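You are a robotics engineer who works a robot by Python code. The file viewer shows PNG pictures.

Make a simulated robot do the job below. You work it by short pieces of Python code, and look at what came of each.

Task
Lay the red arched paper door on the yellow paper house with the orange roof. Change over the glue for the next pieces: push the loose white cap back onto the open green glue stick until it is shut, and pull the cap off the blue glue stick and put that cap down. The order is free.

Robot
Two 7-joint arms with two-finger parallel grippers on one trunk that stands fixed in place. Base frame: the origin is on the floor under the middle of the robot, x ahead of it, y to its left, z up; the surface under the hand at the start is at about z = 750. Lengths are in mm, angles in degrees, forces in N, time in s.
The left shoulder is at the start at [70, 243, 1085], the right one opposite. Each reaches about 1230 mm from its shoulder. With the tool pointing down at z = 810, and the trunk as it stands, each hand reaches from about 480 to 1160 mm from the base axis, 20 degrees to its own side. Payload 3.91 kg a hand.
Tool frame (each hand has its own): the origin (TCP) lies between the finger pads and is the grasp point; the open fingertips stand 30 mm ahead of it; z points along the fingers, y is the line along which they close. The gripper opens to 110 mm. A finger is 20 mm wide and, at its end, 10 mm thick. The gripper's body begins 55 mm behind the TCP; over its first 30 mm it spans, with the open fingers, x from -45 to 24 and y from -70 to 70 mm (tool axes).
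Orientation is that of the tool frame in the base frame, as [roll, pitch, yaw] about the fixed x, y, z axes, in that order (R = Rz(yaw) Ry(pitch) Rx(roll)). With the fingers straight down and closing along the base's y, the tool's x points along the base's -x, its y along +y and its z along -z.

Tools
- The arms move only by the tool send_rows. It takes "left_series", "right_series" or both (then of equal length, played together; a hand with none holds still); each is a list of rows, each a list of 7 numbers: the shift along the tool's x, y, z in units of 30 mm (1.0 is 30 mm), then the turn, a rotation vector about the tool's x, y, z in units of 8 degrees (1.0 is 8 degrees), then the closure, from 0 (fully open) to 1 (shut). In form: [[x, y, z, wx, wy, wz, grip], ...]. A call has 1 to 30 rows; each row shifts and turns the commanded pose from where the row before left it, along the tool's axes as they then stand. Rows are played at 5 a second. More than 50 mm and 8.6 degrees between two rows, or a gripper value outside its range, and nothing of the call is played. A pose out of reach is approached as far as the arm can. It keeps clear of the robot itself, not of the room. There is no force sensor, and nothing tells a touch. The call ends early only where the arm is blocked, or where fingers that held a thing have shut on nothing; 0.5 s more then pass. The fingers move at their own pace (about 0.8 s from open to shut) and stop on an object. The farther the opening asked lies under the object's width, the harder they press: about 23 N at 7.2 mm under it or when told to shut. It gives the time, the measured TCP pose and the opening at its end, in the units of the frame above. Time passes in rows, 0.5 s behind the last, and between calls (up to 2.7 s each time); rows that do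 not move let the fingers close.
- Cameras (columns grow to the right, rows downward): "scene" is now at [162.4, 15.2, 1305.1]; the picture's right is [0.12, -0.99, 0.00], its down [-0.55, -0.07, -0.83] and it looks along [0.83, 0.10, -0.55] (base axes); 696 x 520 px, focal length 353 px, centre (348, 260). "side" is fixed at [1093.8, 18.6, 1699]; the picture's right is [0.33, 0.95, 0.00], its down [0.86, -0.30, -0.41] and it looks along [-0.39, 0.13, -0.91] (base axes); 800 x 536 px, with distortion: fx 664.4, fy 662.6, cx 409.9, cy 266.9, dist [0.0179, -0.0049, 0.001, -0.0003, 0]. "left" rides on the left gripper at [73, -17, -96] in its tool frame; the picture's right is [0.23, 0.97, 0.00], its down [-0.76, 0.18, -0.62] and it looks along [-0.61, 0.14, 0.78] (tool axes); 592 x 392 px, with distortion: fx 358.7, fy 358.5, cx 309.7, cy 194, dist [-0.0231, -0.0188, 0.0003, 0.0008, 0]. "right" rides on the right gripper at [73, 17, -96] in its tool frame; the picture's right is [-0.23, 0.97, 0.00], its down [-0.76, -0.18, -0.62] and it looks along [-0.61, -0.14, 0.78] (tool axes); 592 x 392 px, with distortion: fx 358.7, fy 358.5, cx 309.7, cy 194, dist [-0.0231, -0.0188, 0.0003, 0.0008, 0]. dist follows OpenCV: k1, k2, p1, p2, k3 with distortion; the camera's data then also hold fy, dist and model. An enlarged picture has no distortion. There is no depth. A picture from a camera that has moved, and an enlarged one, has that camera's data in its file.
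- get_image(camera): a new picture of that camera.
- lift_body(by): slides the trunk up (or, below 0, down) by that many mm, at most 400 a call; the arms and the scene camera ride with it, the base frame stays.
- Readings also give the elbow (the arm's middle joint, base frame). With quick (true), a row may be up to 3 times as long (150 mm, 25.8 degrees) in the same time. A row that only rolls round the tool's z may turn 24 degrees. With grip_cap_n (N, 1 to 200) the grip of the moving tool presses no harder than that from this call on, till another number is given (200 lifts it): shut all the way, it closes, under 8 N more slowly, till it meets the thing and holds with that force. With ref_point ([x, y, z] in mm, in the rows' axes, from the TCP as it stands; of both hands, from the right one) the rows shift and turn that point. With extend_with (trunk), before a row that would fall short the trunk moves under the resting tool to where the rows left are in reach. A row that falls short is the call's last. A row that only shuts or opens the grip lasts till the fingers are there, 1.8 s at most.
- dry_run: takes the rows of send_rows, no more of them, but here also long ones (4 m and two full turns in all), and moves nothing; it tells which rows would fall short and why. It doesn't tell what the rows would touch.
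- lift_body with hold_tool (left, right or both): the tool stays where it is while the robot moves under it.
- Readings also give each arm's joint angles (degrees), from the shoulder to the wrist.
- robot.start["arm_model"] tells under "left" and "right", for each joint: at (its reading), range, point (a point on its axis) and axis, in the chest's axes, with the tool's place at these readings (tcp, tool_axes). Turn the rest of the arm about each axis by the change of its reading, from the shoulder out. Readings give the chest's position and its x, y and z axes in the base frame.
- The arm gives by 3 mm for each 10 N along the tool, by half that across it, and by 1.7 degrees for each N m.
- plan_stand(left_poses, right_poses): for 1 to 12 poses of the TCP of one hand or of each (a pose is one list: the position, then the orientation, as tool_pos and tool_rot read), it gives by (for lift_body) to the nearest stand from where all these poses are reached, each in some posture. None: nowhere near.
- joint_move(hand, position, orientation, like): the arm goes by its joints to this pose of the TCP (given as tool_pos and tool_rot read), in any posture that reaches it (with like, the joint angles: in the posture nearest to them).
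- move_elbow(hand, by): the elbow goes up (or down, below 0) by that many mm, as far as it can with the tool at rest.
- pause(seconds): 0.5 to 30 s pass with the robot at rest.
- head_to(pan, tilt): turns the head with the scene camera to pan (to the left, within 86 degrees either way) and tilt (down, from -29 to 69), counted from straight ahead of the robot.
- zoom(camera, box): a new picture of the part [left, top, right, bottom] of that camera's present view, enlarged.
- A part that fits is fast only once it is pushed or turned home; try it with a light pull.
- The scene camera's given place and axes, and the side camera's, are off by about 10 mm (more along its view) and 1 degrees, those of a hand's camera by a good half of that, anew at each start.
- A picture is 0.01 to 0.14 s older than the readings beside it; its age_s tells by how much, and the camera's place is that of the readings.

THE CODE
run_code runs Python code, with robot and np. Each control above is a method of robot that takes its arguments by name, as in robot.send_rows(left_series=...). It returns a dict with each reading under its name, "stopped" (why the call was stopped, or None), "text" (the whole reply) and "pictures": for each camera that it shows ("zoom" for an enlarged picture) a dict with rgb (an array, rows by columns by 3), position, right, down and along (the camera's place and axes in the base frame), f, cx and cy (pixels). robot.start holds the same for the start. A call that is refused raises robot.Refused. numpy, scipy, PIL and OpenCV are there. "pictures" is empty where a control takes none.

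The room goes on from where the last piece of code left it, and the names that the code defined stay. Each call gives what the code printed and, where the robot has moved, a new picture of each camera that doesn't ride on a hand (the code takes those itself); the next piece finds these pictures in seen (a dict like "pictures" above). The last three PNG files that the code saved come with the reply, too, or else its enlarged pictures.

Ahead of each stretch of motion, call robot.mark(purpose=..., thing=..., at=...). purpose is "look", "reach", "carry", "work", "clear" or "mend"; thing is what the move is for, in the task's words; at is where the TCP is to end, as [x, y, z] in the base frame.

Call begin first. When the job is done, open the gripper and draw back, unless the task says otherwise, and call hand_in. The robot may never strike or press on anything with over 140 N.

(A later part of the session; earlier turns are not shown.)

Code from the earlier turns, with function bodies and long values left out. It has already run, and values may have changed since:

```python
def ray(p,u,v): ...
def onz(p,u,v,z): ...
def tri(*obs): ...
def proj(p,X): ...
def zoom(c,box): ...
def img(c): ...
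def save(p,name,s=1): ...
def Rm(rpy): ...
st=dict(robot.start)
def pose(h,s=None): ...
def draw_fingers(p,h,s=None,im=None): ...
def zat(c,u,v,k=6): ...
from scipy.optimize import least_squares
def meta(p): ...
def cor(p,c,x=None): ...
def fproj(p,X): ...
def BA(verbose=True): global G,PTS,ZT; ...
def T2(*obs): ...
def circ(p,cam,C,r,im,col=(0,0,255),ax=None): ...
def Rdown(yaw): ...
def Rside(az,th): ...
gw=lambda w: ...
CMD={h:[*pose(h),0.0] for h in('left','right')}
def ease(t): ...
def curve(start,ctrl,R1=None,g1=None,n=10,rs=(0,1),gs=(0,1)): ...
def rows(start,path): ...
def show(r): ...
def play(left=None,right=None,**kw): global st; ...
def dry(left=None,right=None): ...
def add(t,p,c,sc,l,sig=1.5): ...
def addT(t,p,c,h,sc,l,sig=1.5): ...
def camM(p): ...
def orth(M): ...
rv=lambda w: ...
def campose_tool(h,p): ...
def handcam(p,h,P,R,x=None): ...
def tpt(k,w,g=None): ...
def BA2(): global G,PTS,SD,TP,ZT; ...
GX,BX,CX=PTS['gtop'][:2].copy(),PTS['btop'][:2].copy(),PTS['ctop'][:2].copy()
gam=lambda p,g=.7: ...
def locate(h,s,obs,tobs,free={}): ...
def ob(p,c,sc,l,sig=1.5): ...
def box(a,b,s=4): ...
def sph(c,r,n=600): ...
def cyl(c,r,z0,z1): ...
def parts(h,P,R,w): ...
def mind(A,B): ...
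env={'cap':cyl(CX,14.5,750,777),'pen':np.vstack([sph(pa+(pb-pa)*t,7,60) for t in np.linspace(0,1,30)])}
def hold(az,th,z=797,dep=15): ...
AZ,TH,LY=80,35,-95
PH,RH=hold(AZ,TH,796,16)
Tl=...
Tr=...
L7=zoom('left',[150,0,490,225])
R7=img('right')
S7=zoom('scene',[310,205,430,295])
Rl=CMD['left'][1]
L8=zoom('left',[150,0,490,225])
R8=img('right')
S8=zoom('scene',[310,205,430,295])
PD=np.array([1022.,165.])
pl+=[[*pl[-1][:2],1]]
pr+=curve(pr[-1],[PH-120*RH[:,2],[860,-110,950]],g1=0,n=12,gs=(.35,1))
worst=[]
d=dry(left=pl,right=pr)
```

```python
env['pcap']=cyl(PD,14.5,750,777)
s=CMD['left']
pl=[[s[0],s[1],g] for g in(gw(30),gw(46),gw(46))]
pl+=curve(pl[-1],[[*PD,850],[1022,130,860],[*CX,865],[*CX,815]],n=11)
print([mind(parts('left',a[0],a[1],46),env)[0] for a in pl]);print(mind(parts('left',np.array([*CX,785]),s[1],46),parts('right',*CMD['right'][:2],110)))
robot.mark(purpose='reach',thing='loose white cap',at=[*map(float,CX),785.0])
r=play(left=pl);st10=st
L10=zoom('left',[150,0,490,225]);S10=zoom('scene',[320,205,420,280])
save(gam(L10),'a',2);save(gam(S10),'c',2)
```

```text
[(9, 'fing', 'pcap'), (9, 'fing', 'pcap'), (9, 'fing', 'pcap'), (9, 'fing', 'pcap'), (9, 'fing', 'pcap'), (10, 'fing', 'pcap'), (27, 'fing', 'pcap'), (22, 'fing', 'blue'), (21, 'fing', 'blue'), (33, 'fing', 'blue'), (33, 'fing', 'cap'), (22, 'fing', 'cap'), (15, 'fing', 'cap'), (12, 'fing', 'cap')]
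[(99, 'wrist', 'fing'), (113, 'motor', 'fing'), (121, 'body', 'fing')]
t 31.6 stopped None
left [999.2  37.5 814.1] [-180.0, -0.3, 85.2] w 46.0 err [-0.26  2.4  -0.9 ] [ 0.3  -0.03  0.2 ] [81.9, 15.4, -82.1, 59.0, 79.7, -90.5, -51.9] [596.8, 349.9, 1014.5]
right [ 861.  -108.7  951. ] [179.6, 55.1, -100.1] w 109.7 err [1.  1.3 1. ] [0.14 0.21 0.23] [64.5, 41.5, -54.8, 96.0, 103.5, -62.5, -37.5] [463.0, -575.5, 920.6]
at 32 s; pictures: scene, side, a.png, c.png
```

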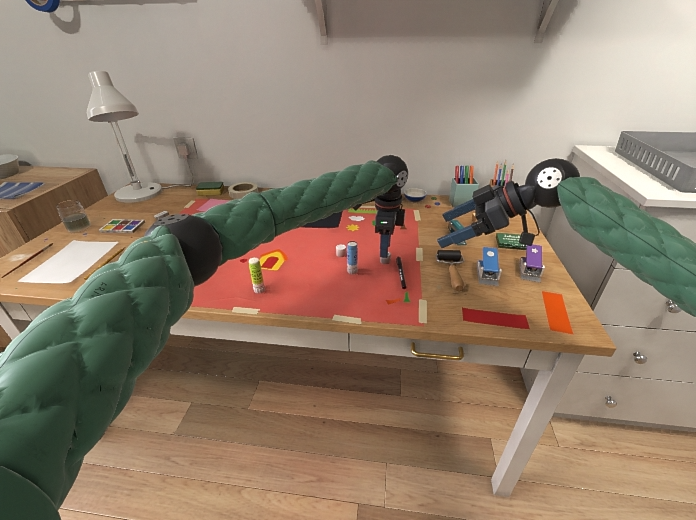

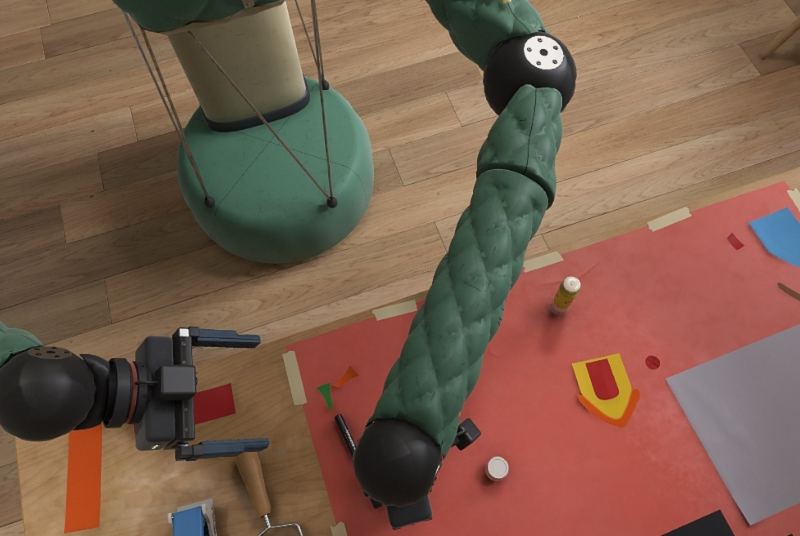

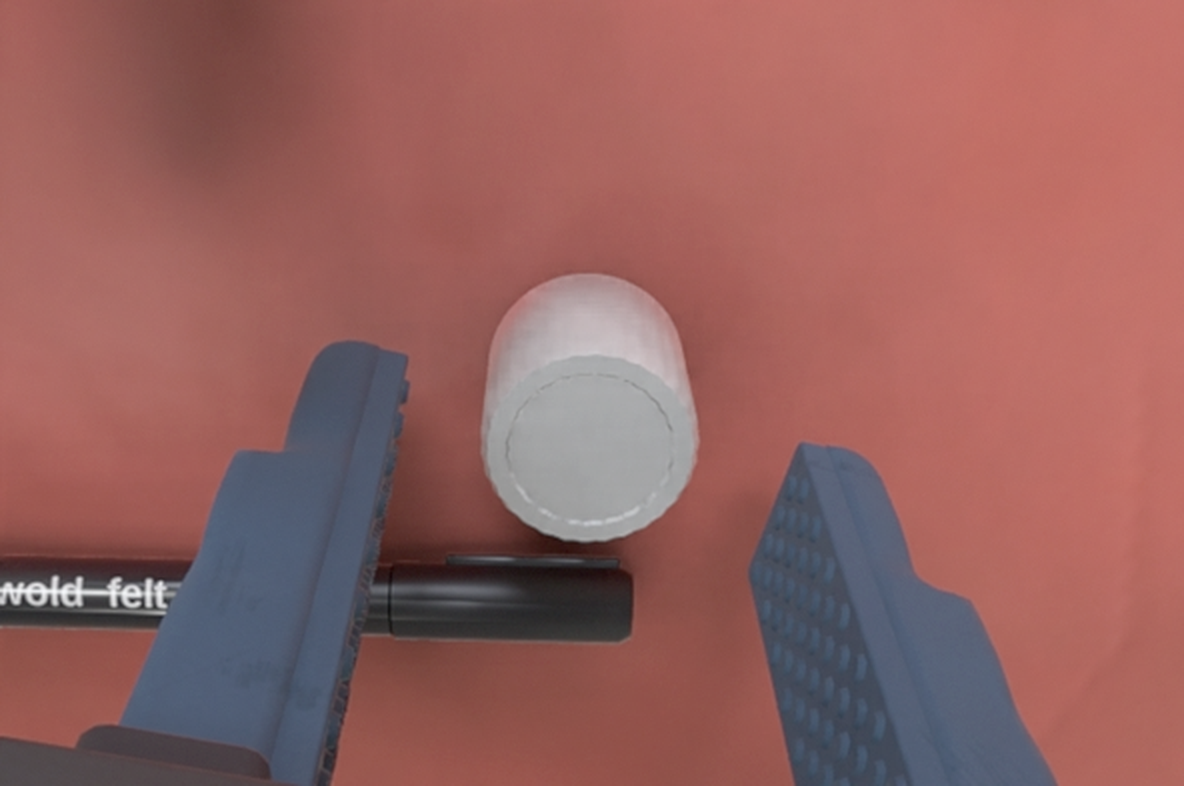

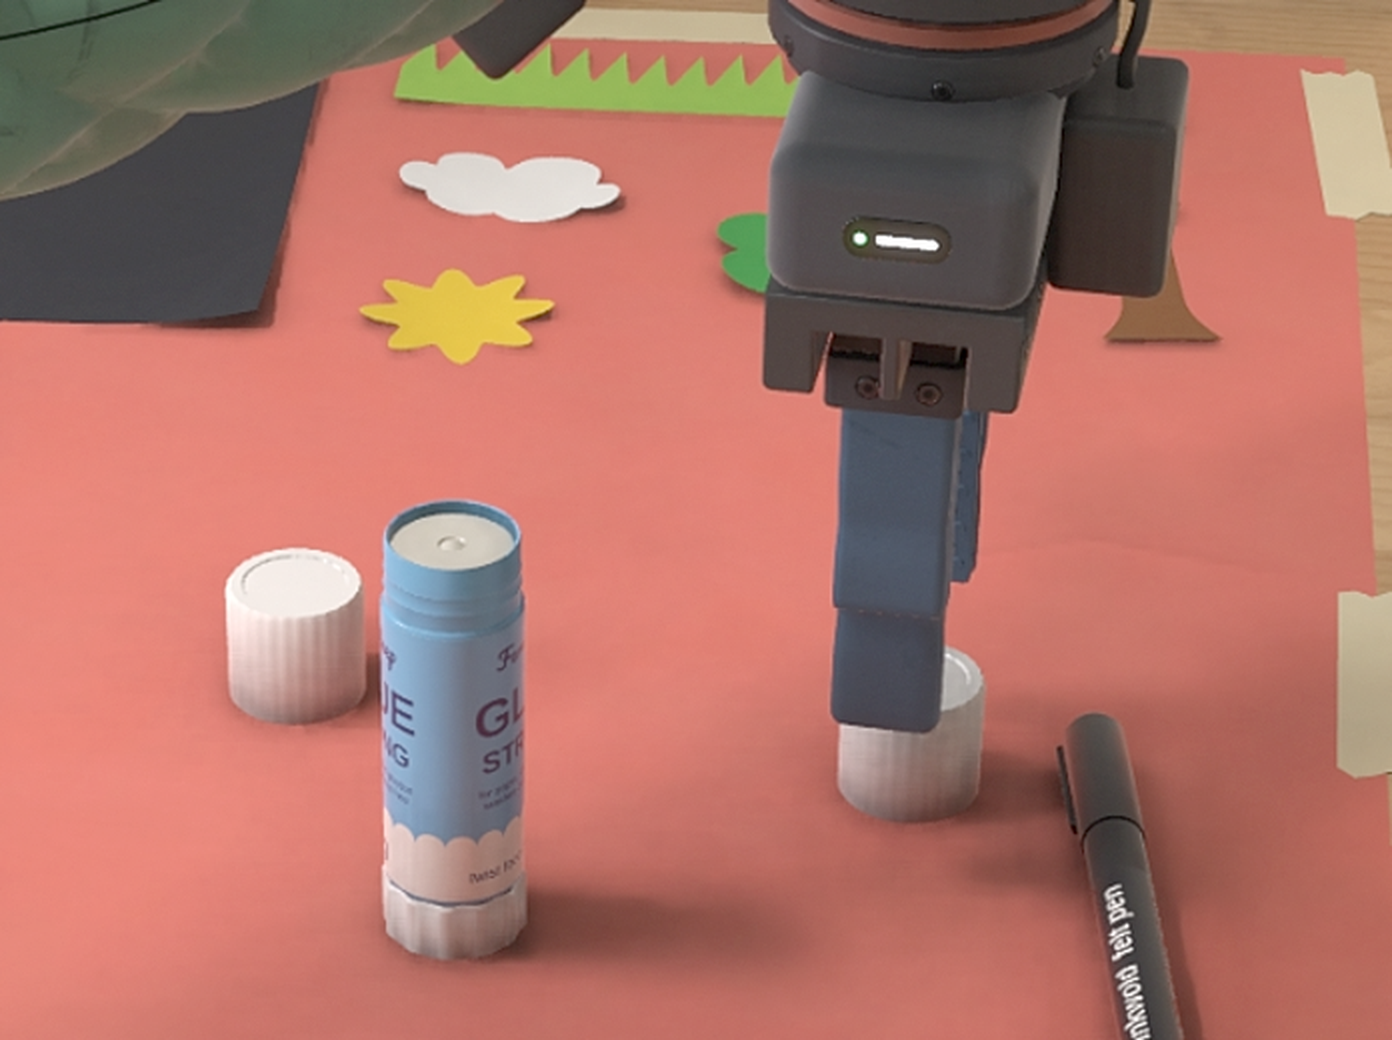

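```python
def intool(p,u,v,z): return onz(handcam(p,'left',np.zeros(3),np.eye(3)),u,v,z)
q=intool(L10,590/2,448/2,38.4);print(q, 'prev cap in hand',intool(L7,444/1.5,427/1.5,8.6))
assert np.abs(q[:2]).max()<3
CMD['left'][1]=rv([0.2,0,0.2])@CMD['left'][1]
CMD['left'][0]=PTS['ctop']-CMD['left'][1]@q;print(CMD['left'][0])
pl=curve(CMD['left'],[[*CX,800],[*CX,785.0]],Rdown(LY),gw(40),n=6)
pl+=[[*pl[-1][:2],g] for g in(gw(33),1)]
r=play(left=pl);st11=st
L11=zoom('left',[150,0,490,225]);S11=zoom('scene',[320,205,420,280])
save(np.hstack([gam(L11),gam(L7)]),'a',1.5);save(gam(S11),'c',1.5)
```

```text
[-1.47  0.8  38.4 ] prev cap in hand [-0.59  0.11  8.6 ]
[998.78  36.49 814.62]
t 33.9 stopped None
left [999.2  35.5 784.8] [-179.9, 0.0, 84.7] w 28.2 err [-0.26  0.4  -0.2 ] [ 0.01  0.1  -0.3 ] [80.1, 14.9, -82.1, 57.7, 78.8, -89.0, -53.1] [595.0, 347.8, 997.9]
right [ 860.9 -108.8  951. ] [179.6, 55.1, -100.1] w 109.7 err [0.9 1.2 1. ] [0.14 0.21 0.23] [64.5, 41.5, -54.8, 96.0, 103.5, -62.5, -37.5] [463.0, -575.5, 920.6]
at 34 s; pictures: scene, side, a.png, c.png
```

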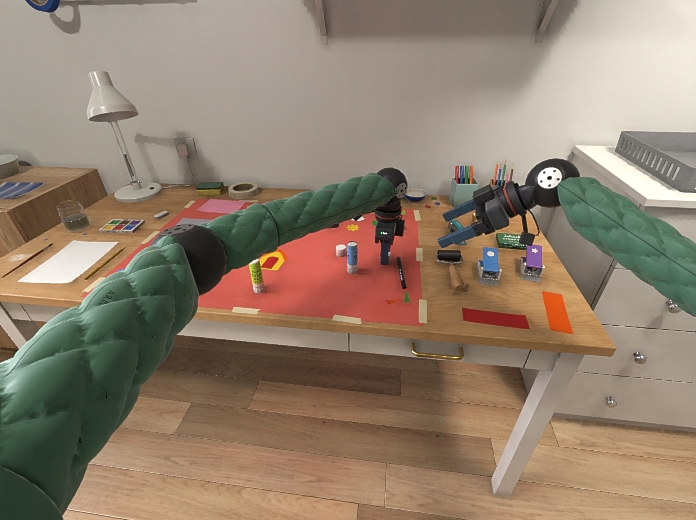

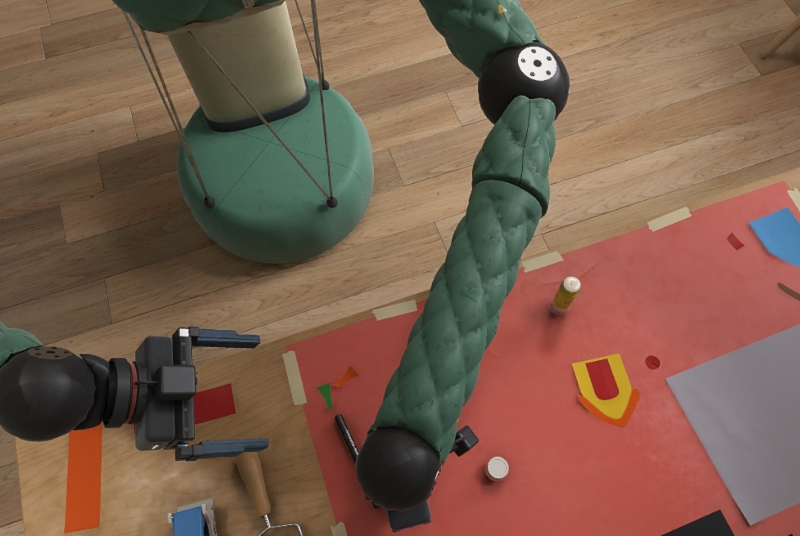

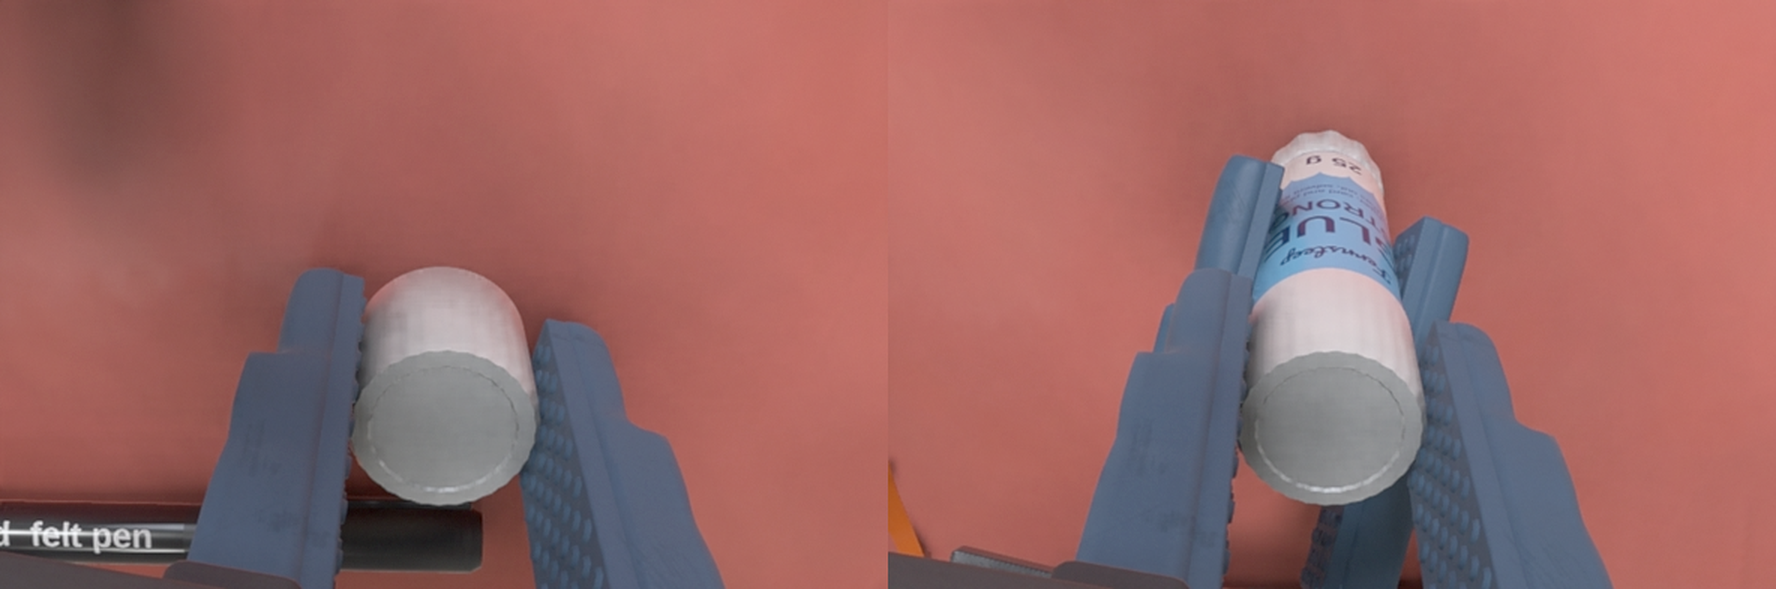

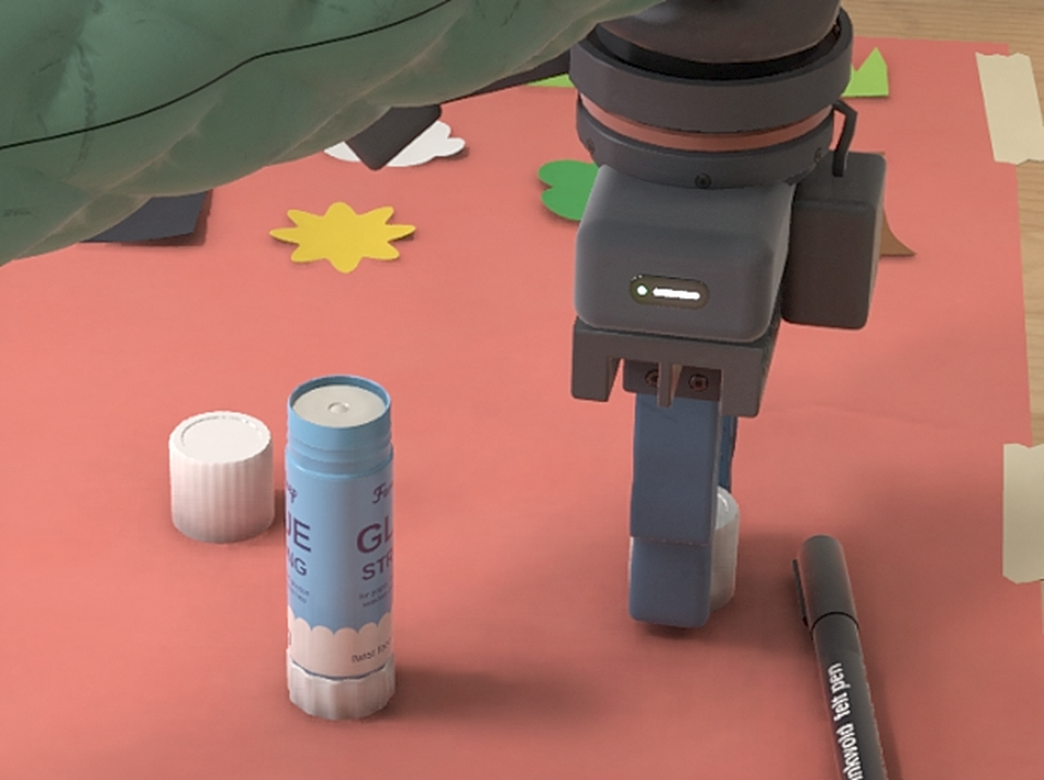

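```python
pl=curve(CMD['left'],[[*CX,900],[995,42,985],[880,255,925],[*GX,945],[*GX,886]],n=19)
e2={k:v for k,v in env.items() if k!='cap'}
o=[]
for a in pl:
    A=parts('left',a[0],a[1],28);A['held']=cyl(a[0][:2],14.5,a[0][2]-35,a[0][2]-9);o.append(mind(A,e2)[0]);print(a[0],o[-1])
d=dry(left=pl)
if min(x[0] for x in o if x[2]=='blue')>20 and 'every row' in d['text']:
    robot.mark(purpose='carry',thing='loose white cap to the green glue stick',at=[*map(float,GX),886.0])
    r=play(left=pl);st12=st
    L12=zoom('left',[150,0,490,225]);S12=zoom('scene',[205,210,315,298]);S12b=zoom('scene',[225,235,285,280]);R12=img('right')
    u,v=fproj(cor(R12,'right'),np.array([*GX,830]));print(u,v)
    save(gam(L12),'a',2);save(gam(S12b),'b',2);save(gam(R12),'c',2)
```

```text
[999.45  35.11 790.3 ] (16, 'held', 'pen')
[999.42  35.16 797.7 ] (18, 'held', 'pen')
[999.3   35.38 809.08] (23, 'held', 'pen')
[998.81  36.23 825.86] (37, 'held', 'pen')
[997.2   39.13 848.68] (58, 'held', 'pen')
[992.57  47.55 876.53] (52, 'fing', 'blue')
[982.04  66.85 904.05] (46, 'fing', 'blue')
[965.36  97.6  923.53] (50, 'held', 'blue')
[945.4  134.53 933.91] (60, 'held', 'blue')
[924.45 173.43 937.92] (70, 'held', 'blue')
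[903.95 211.58 937.85] (96, 'held', 'blue')
[884.98 246.95 935.12] (97, 'fing', 'green')
[868.4  277.97 930.56] (69, 'held', 'green')
[854.8  303.47 924.5 ] (49, 'held', 'green')
[844.58 322.68 916.88] (39, 'held', 'green')
[838.04 335.03 907.7 ] (30, 'held', 'green')
[835.03 340.73 898.41] (20, 'held', 'green')
[834.13 342.43 891.28] (13, 'held', 'green')
[833.97 342.75 886.  ] (8, 'held', 'green')
left_series 19 max step 44.36098628051104 0.0
every row is in reach
t 38.9 stopped None
left [834.5 342.  883.3] [-179.9, 0.1, 84.7] w 28.2 err [ 0.53 -0.75 -2.7 ] [-0.09  0.11 -0.3 ] [80.8, 51.9, -77.2, 94.7, 84.5, -95.6, -53.5] [429.7, 646.6, 1034.9]
right [ 859.7 -108.   951.2] [179.6, 55.1, -100.1] w 109.7 err [-0.3  2.   1.2] [0.14 0.21 0.23] [64.4, 41.4, -54.8, 95.7, 103.6, -62.5, -37.7] [464.4, -577.2, 922.4]
400.44453640051876 81.23082814729513
at 39 s; pictures: scene, side, a.png, b.png, c.png
```

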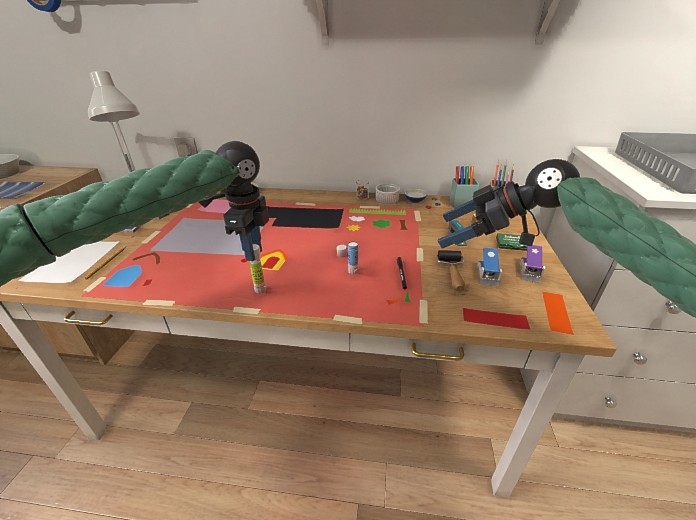

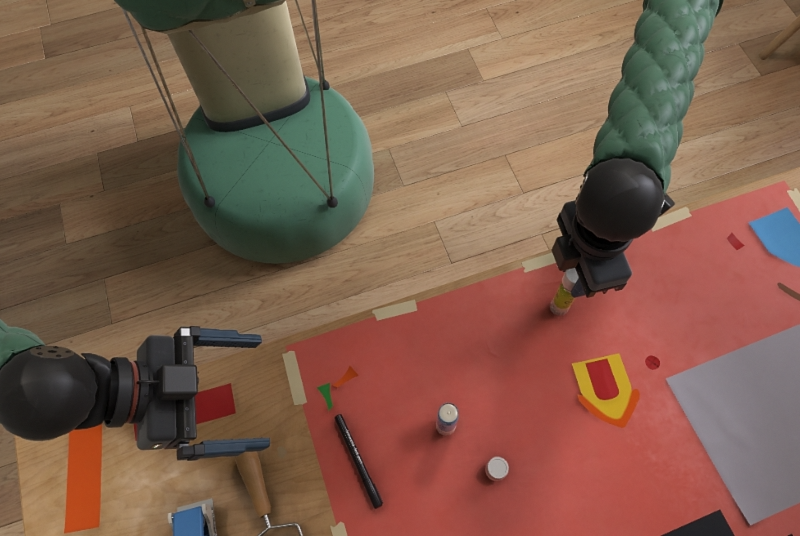

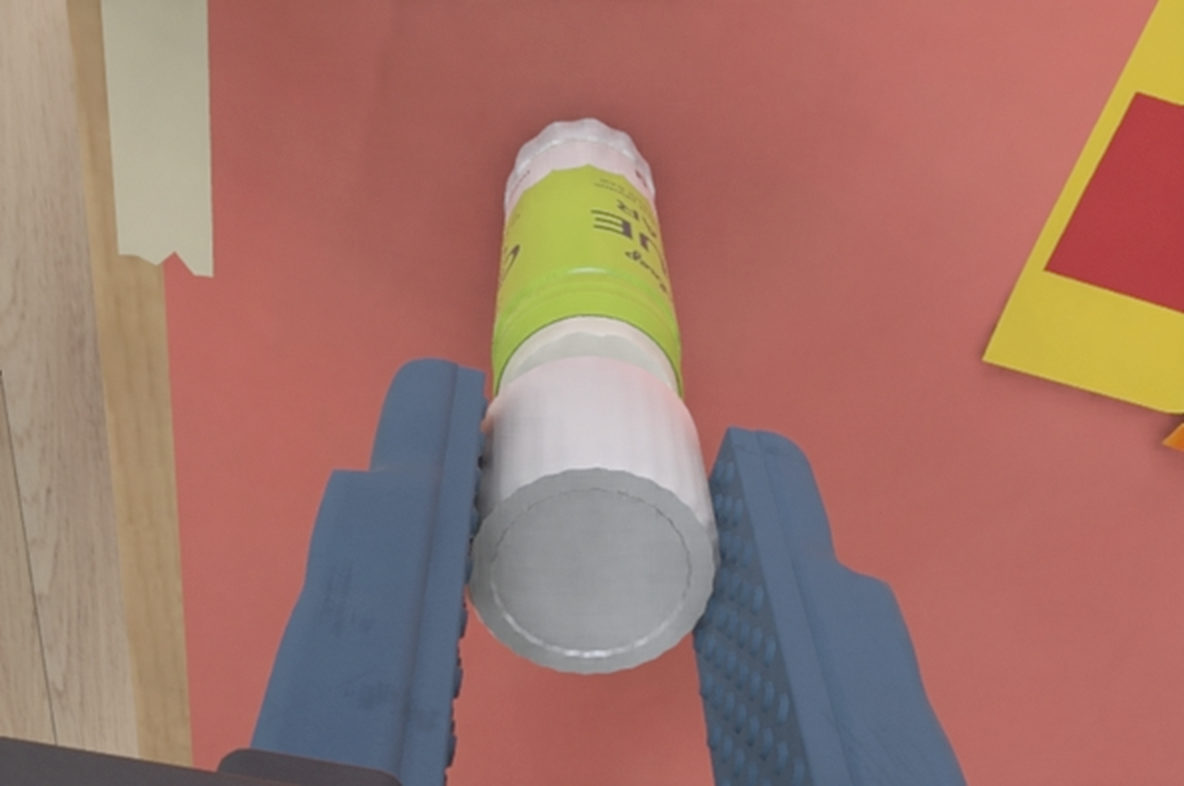

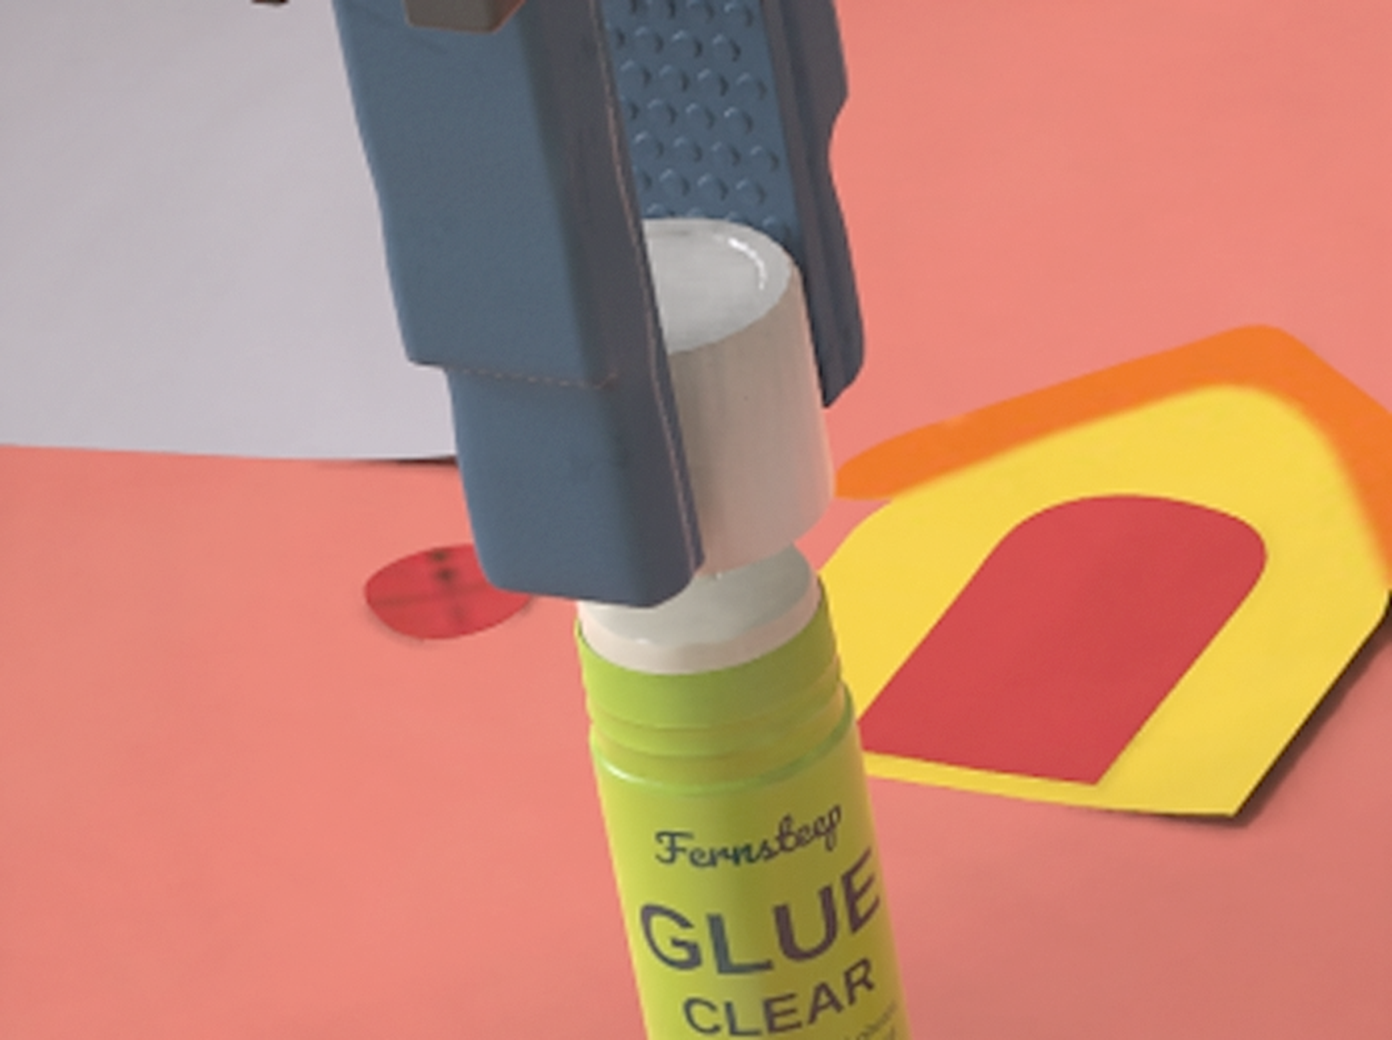

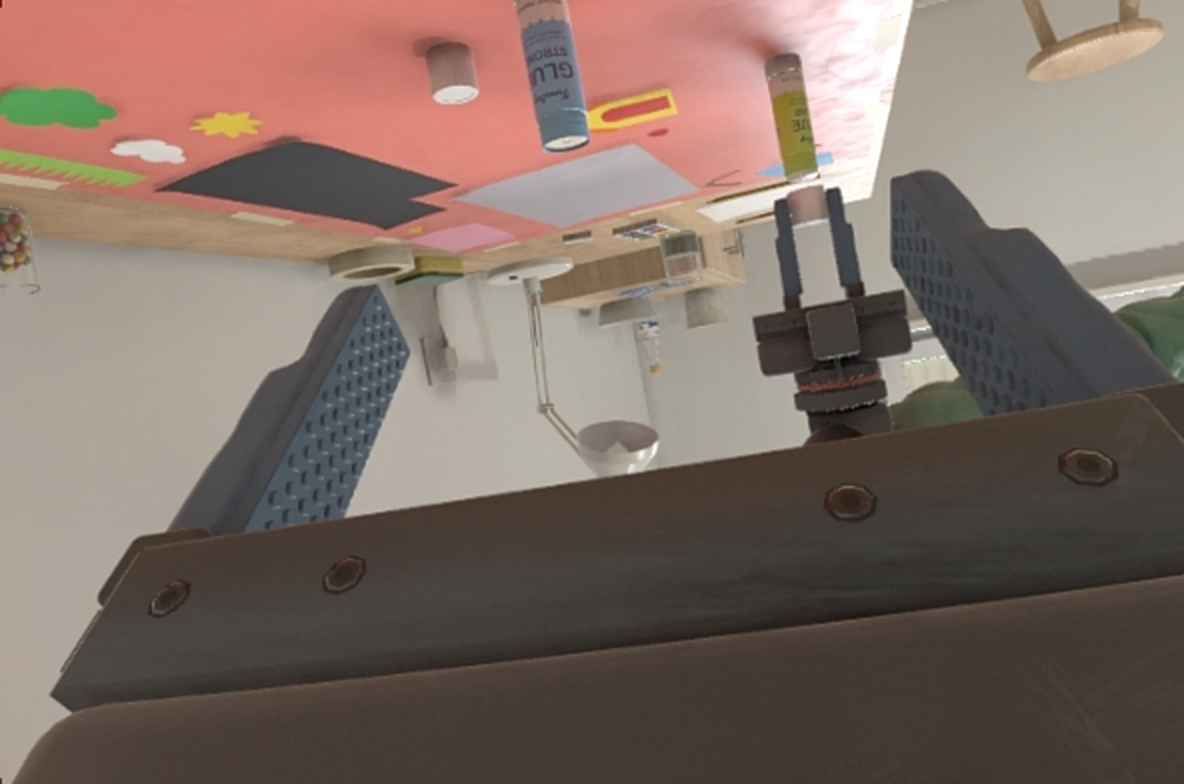

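```python
R12z=zoom('right',[365,62,440,112]);D12=zoom('side',[530,255,635,325])
save(gam(R12z),'a',2);save(gam(D12),'b',1.7)
capq=intool(L12,592/2,572/2,8.7);print(capq)
# green rim inner edge seen in hand camera
pts=[(497,390),(510,360),(530,337),(555,321),(587,315),(620,320),(645,337),(665,360),(679,388)]
for z in(45,46,47):
    Q=np.array([intool(L12,u/2,v/2,z)[:2] for u,v in pts])
    o=least_squares(lambda x:np.linalg.norm(Q-x[:2],axis=1)-x[2],[0,0,12]);print(z,o.x,np.abs(o.fun).max())
```

```text
[-1.    0.21  8.7 ]
45 [ 1.44 -0.16 11.93] 0.28131081562840876
46 [ 0.97 -0.02 12.01] 0.2831977762741129
47 [ 0.5   0.12 12.09] 0.2850847199740194
at 39 s; pictures: a.png, b.png
```

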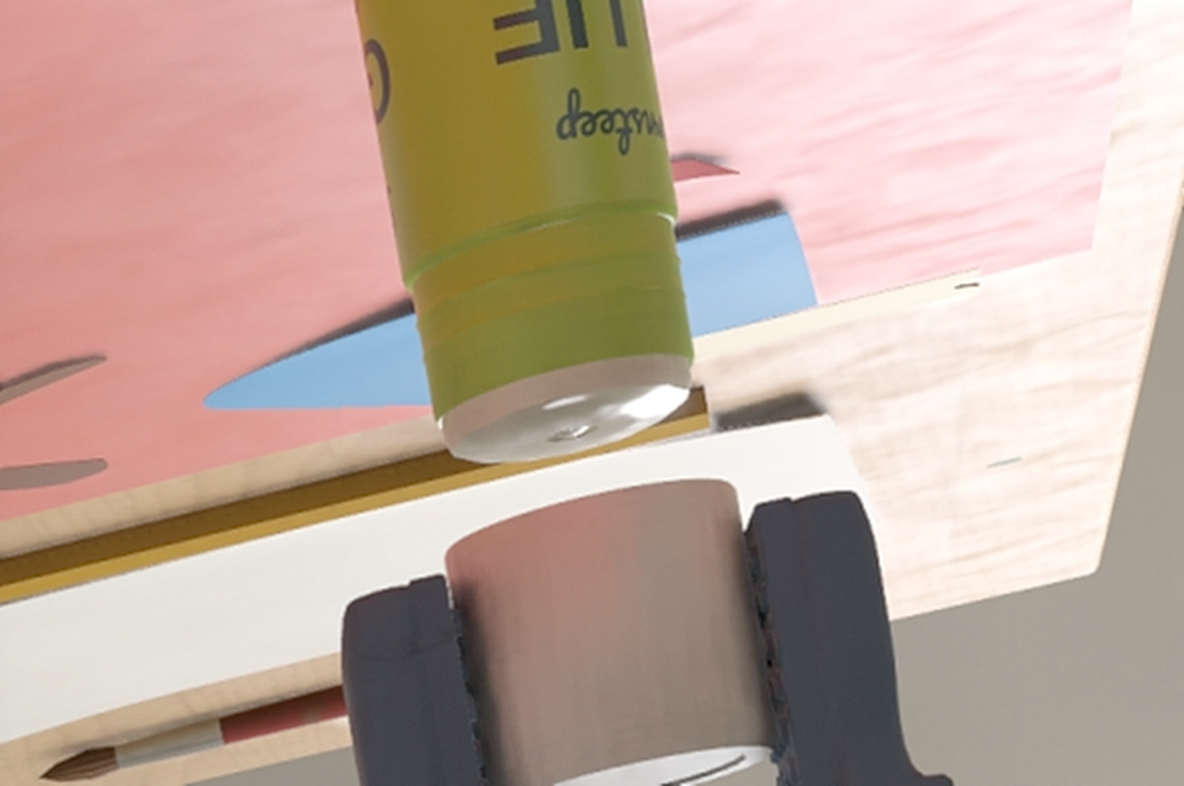

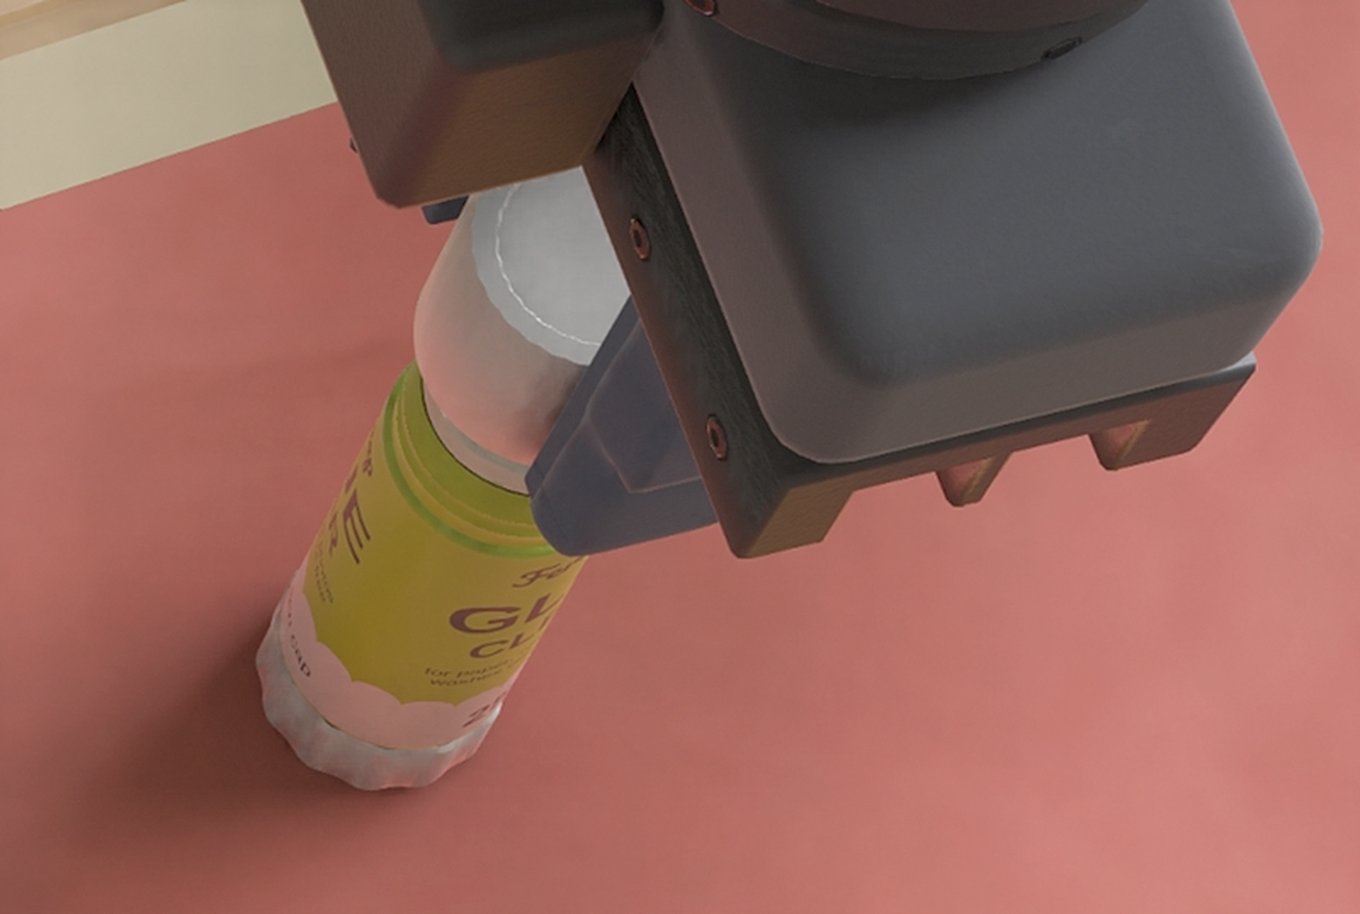

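```python
sc=cor(S12b,'scene');sd=cor(D12,'side');rc=cor(R12z,'right')
data={'rim':[(sc,2,[(583,630),(610,657),(650,671),(690,673),(740,665),(785,645),(812,618),(821,595)]),(sd,1.7,[(424,395),(432,428),(455,458),(490,482),(526,493)])],
'top':[(sc,2,[(645,220),(690,218),(740,226),(775,243),(795,270),(785,305),(750,330),(710,346),(668,354)]),(sd,1.7,[(478,200),(471,240),(480,285),(510,325),(550,353),(588,365)])],
'bot':[(sc,2,[(705,572),(750,562),(795,541),(825,515),(835,485)]),(sd,1.7,[(415,340),(425,380),(450,420),(490,452),(528,466)])]}
out={}
for k,z0,r0 in(('rim',838,12.0),('top',876,14.2),('bot',850,14.5)):
    def f(x):
        return np.r_[[np.linalg.norm(onz(c,u/s,v/s,x[2])[:2]-x[:2])-x[3] for c,s,l in data[k] for u,v in l],(x[3]-r0)*0.5]
    o=least_squares(f,[*GX,z0,r0]);out[k]=o.x;print(k,o.x,np.abs(o.fun).max())
def ony(c,u,v,y):
    o,d=ray(c,u,v);return o+d*(y-o[1])/d[1]
print(ony(rc,573/2,432/2,GX[1]),ony(rc,565/2,394/2,GX[1]),ony(rc,591.5/2,526/2,GX[1]-1.5),GX)
T,R,cam=locate('left',st12,ob(L12,'left',2,[('hr',982,361),('tape',213,277)])+ob(S12b,'scene',2,[('circ',444,575)]),ob(D12,'side',1.7,[(('a',-1,1),639,239),(('b',-1,1),716,437)])+ob(S12b,'scene',2,[(('tip',-1,1),826,407),(('tip',-1,-1),705,562)]))
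print(T,T+R@capq)
```

```text
rim [834.25 342.45 837.29  11.89] 0.2618200757912206
top [834.09 341.15 876.32  13.58] 0.687145775725698
bot [834.27 341.17 850.76  14.12] 0.19137284015901823
[834.54 342.75 842.49] [834.68 342.75 838.68] [834.29 341.25 852.16] [833.97 342.75]
res [ -2.88  20.99  -7.36 -82.75  17.36  -6.81   8.61  -0.64   4.57  -0.1
 -11.03   6.22 -17.48   5.55] dx [-0.02  9.57 -4.31  3.3  -0.17 -2.73 -1.84  0.79 -0.46 -0.09 -0.22 -0.02]
[834.48 351.57 878.99] [834.57 351.05 870.25]
at 39 s; pictures: none, as the robot has not moved
```

```python
GT=np.array([834.4,343.4])
CMD['left'][0]=np.array([GT[0]-0.1,GT[1]-1.3,885.0])
robot.mark(purpose='work',thing='loose white cap onto the green glue stick',at=[*map(float,GT),859.0])
Rl=CMD['left'][1]
pl=[[np.array([GT[0],GT[1]-dy,z]),Rl,1] for dy,z in((.6,883),(0,880.5),(0,877.5),(0,874.5),(0,872),(0,869.5))]
r=play(left=pl);st13=st
def views():
    L=zoom('left',[150,0,490,225]);S=zoom('scene',[215,235,299,298]);Rz=zoom('right',[320,15,480,121])
    save(gam(L),'a',1.5);save(gam(S),'b',2);save(gam(Rz),'c',2);return L,S,Rz
V13=views()
```

```text
t 40.4 stopped None
left [834.8 344.6 868.2] [-179.9, 0.1, 84.7] w 28.2 err [ 0.4  1.2 -1.3] [-0.09  0.11 -0.3 ] [79.8, 52.0, -77.4, 94.5, 83.9, -94.7, -53.8] [430.1, 646.6, 1026.7]
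right [ 859.7 -107.8  951.3] [179.6, 55.1, -100.1] w 109.7 err [-0.3  2.2  1.3] [0.14 0.21 0.23] [64.4, 41.4, -54.8, 95.7, 103.6, -62.5, -37.7] [464.4, -577.2, 922.4]
at 40 s; pictures: scene, side, a.png, b.png, c.png
```

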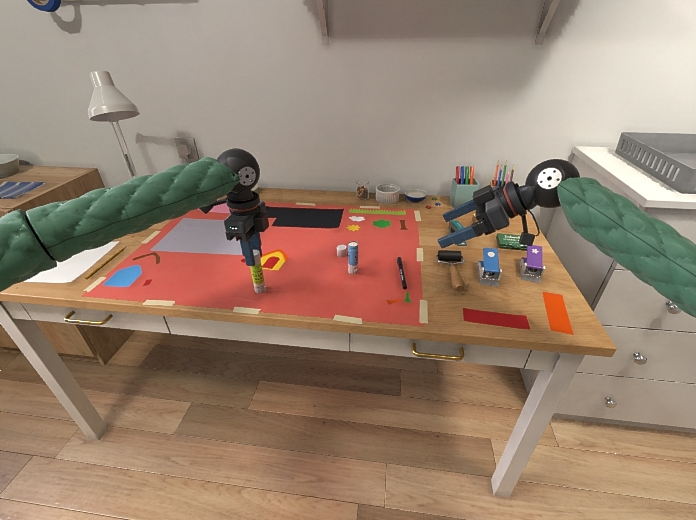

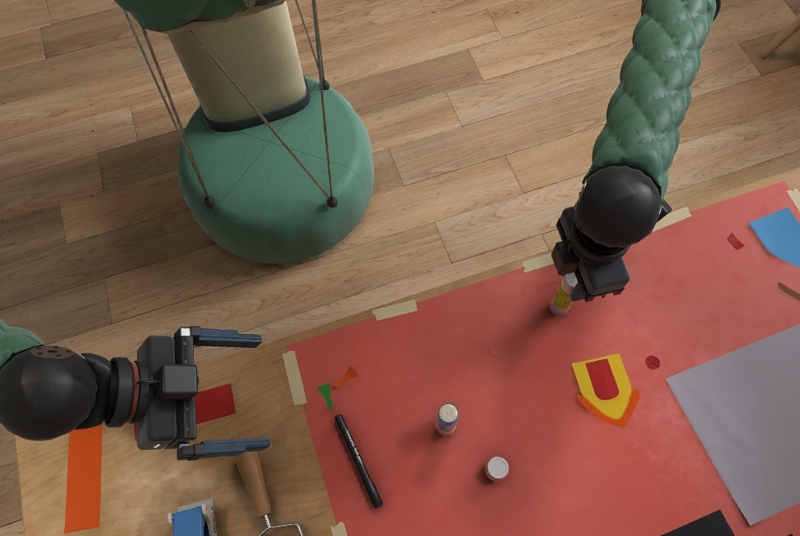

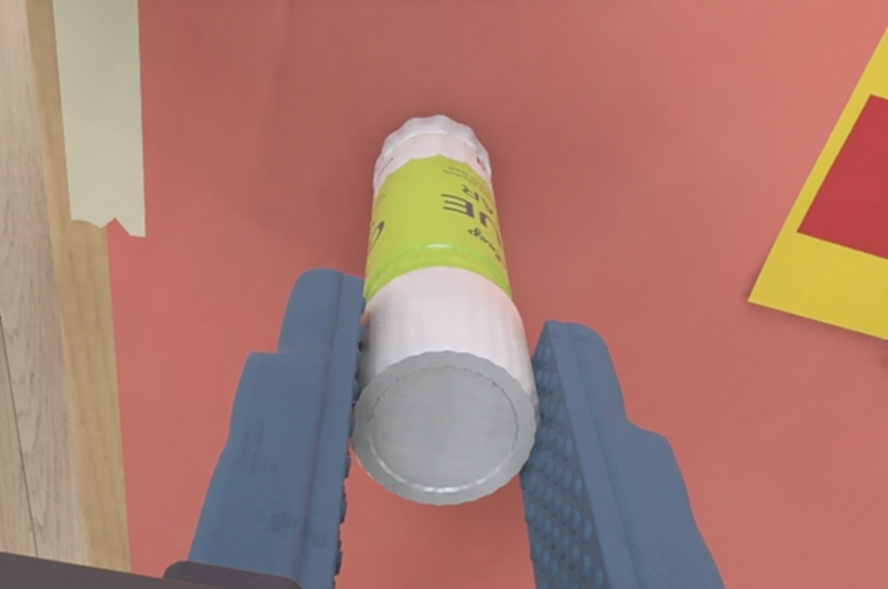

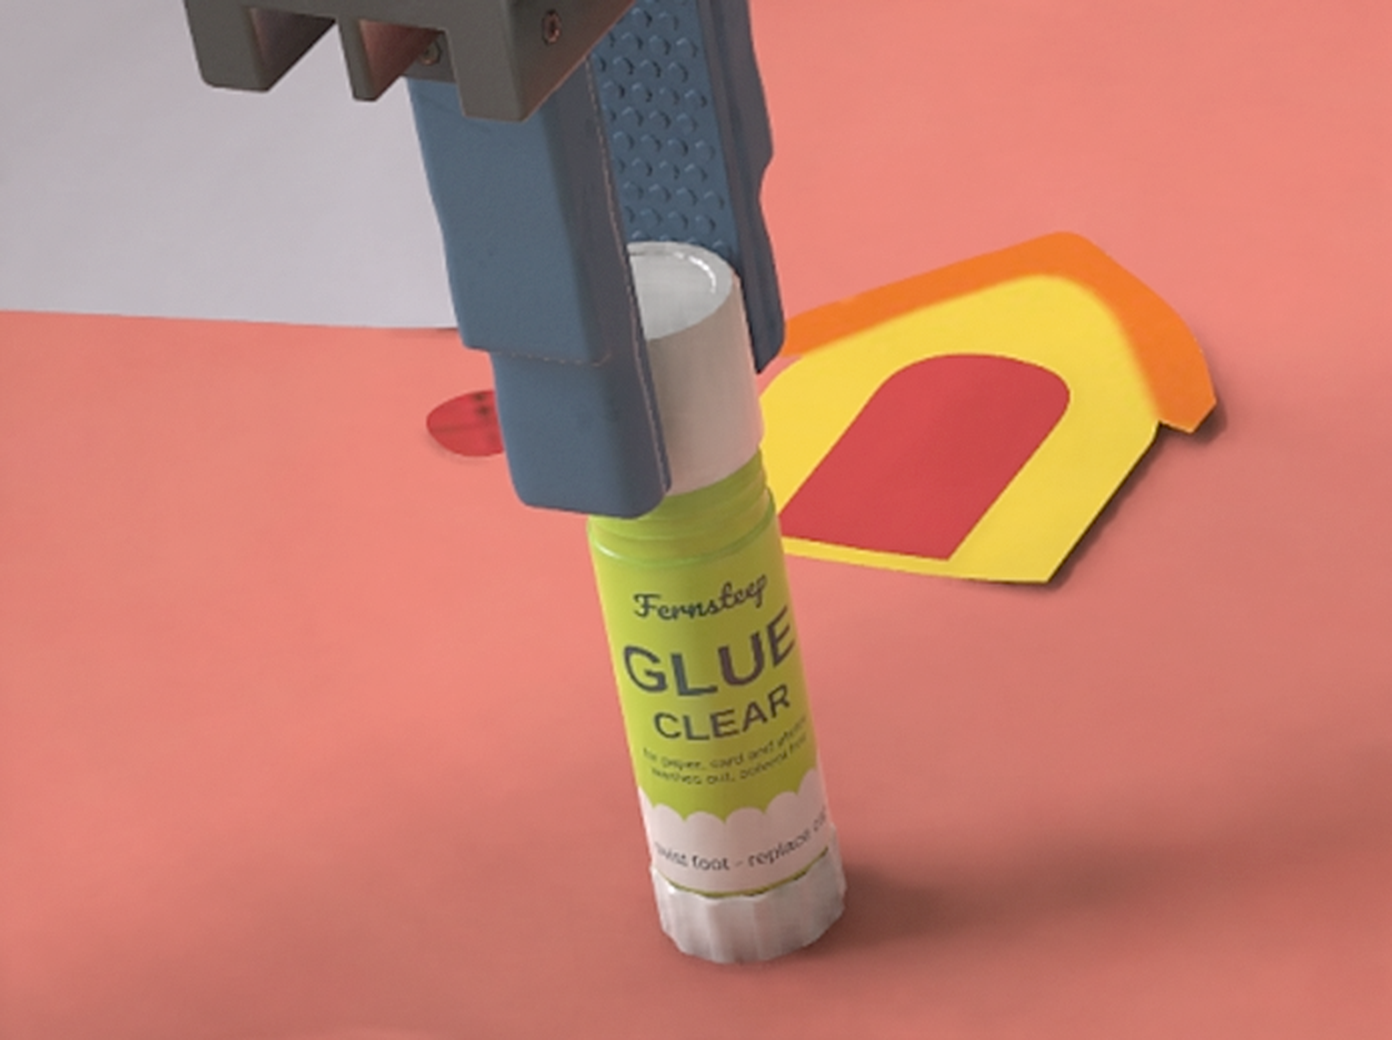

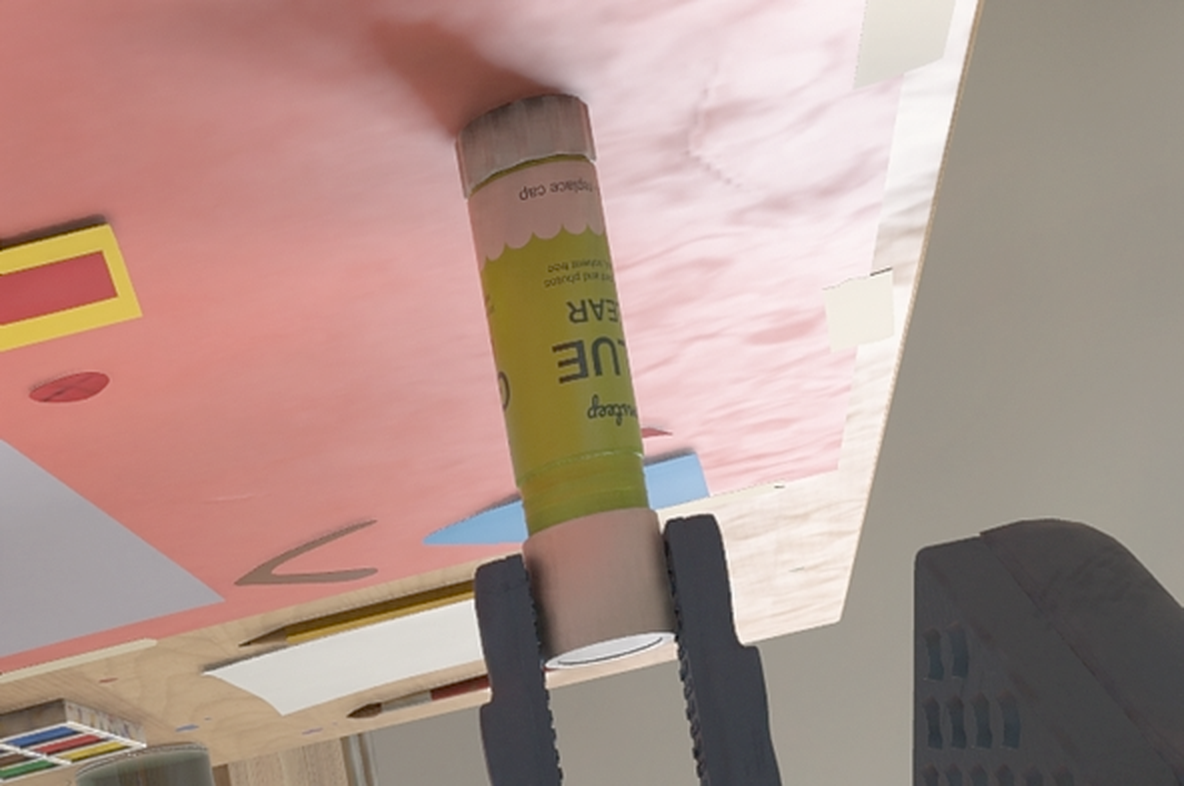

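```python
GT=GT-[0,0.3]
pl=[[np.array([*GT,z]),Rl,1] for z in(867.5,865,862.5,860,858,856,854.3,853,853)]
r=play(left=pl);st14=st
V14=views()
```

```text
t 42.3 stopped None
left [834.4 345.1 857.2] [-179.9, 0.0, 84.7] w 28.2 err [0.  2.  4.2] [ 0.01  0.1  -0.3 ] [79.6, 51.9, -78.5, 94.2, 83.7, -93.5, -53.9] [427.3, 646.2, 1027.3]
right [ 859.3 -108.1  951.3] [179.6, 55.1, -100.1] w 109.7 err [-0.7  1.9  1.3] [0.14 0.21 0.23] [64.4, 41.3, -54.8, 95.6, 103.6, -62.6, -37.8] [463.6, -579.1, 917.9]
at 42 s; pictures: scene, side, a.png, b.png, c.png
```

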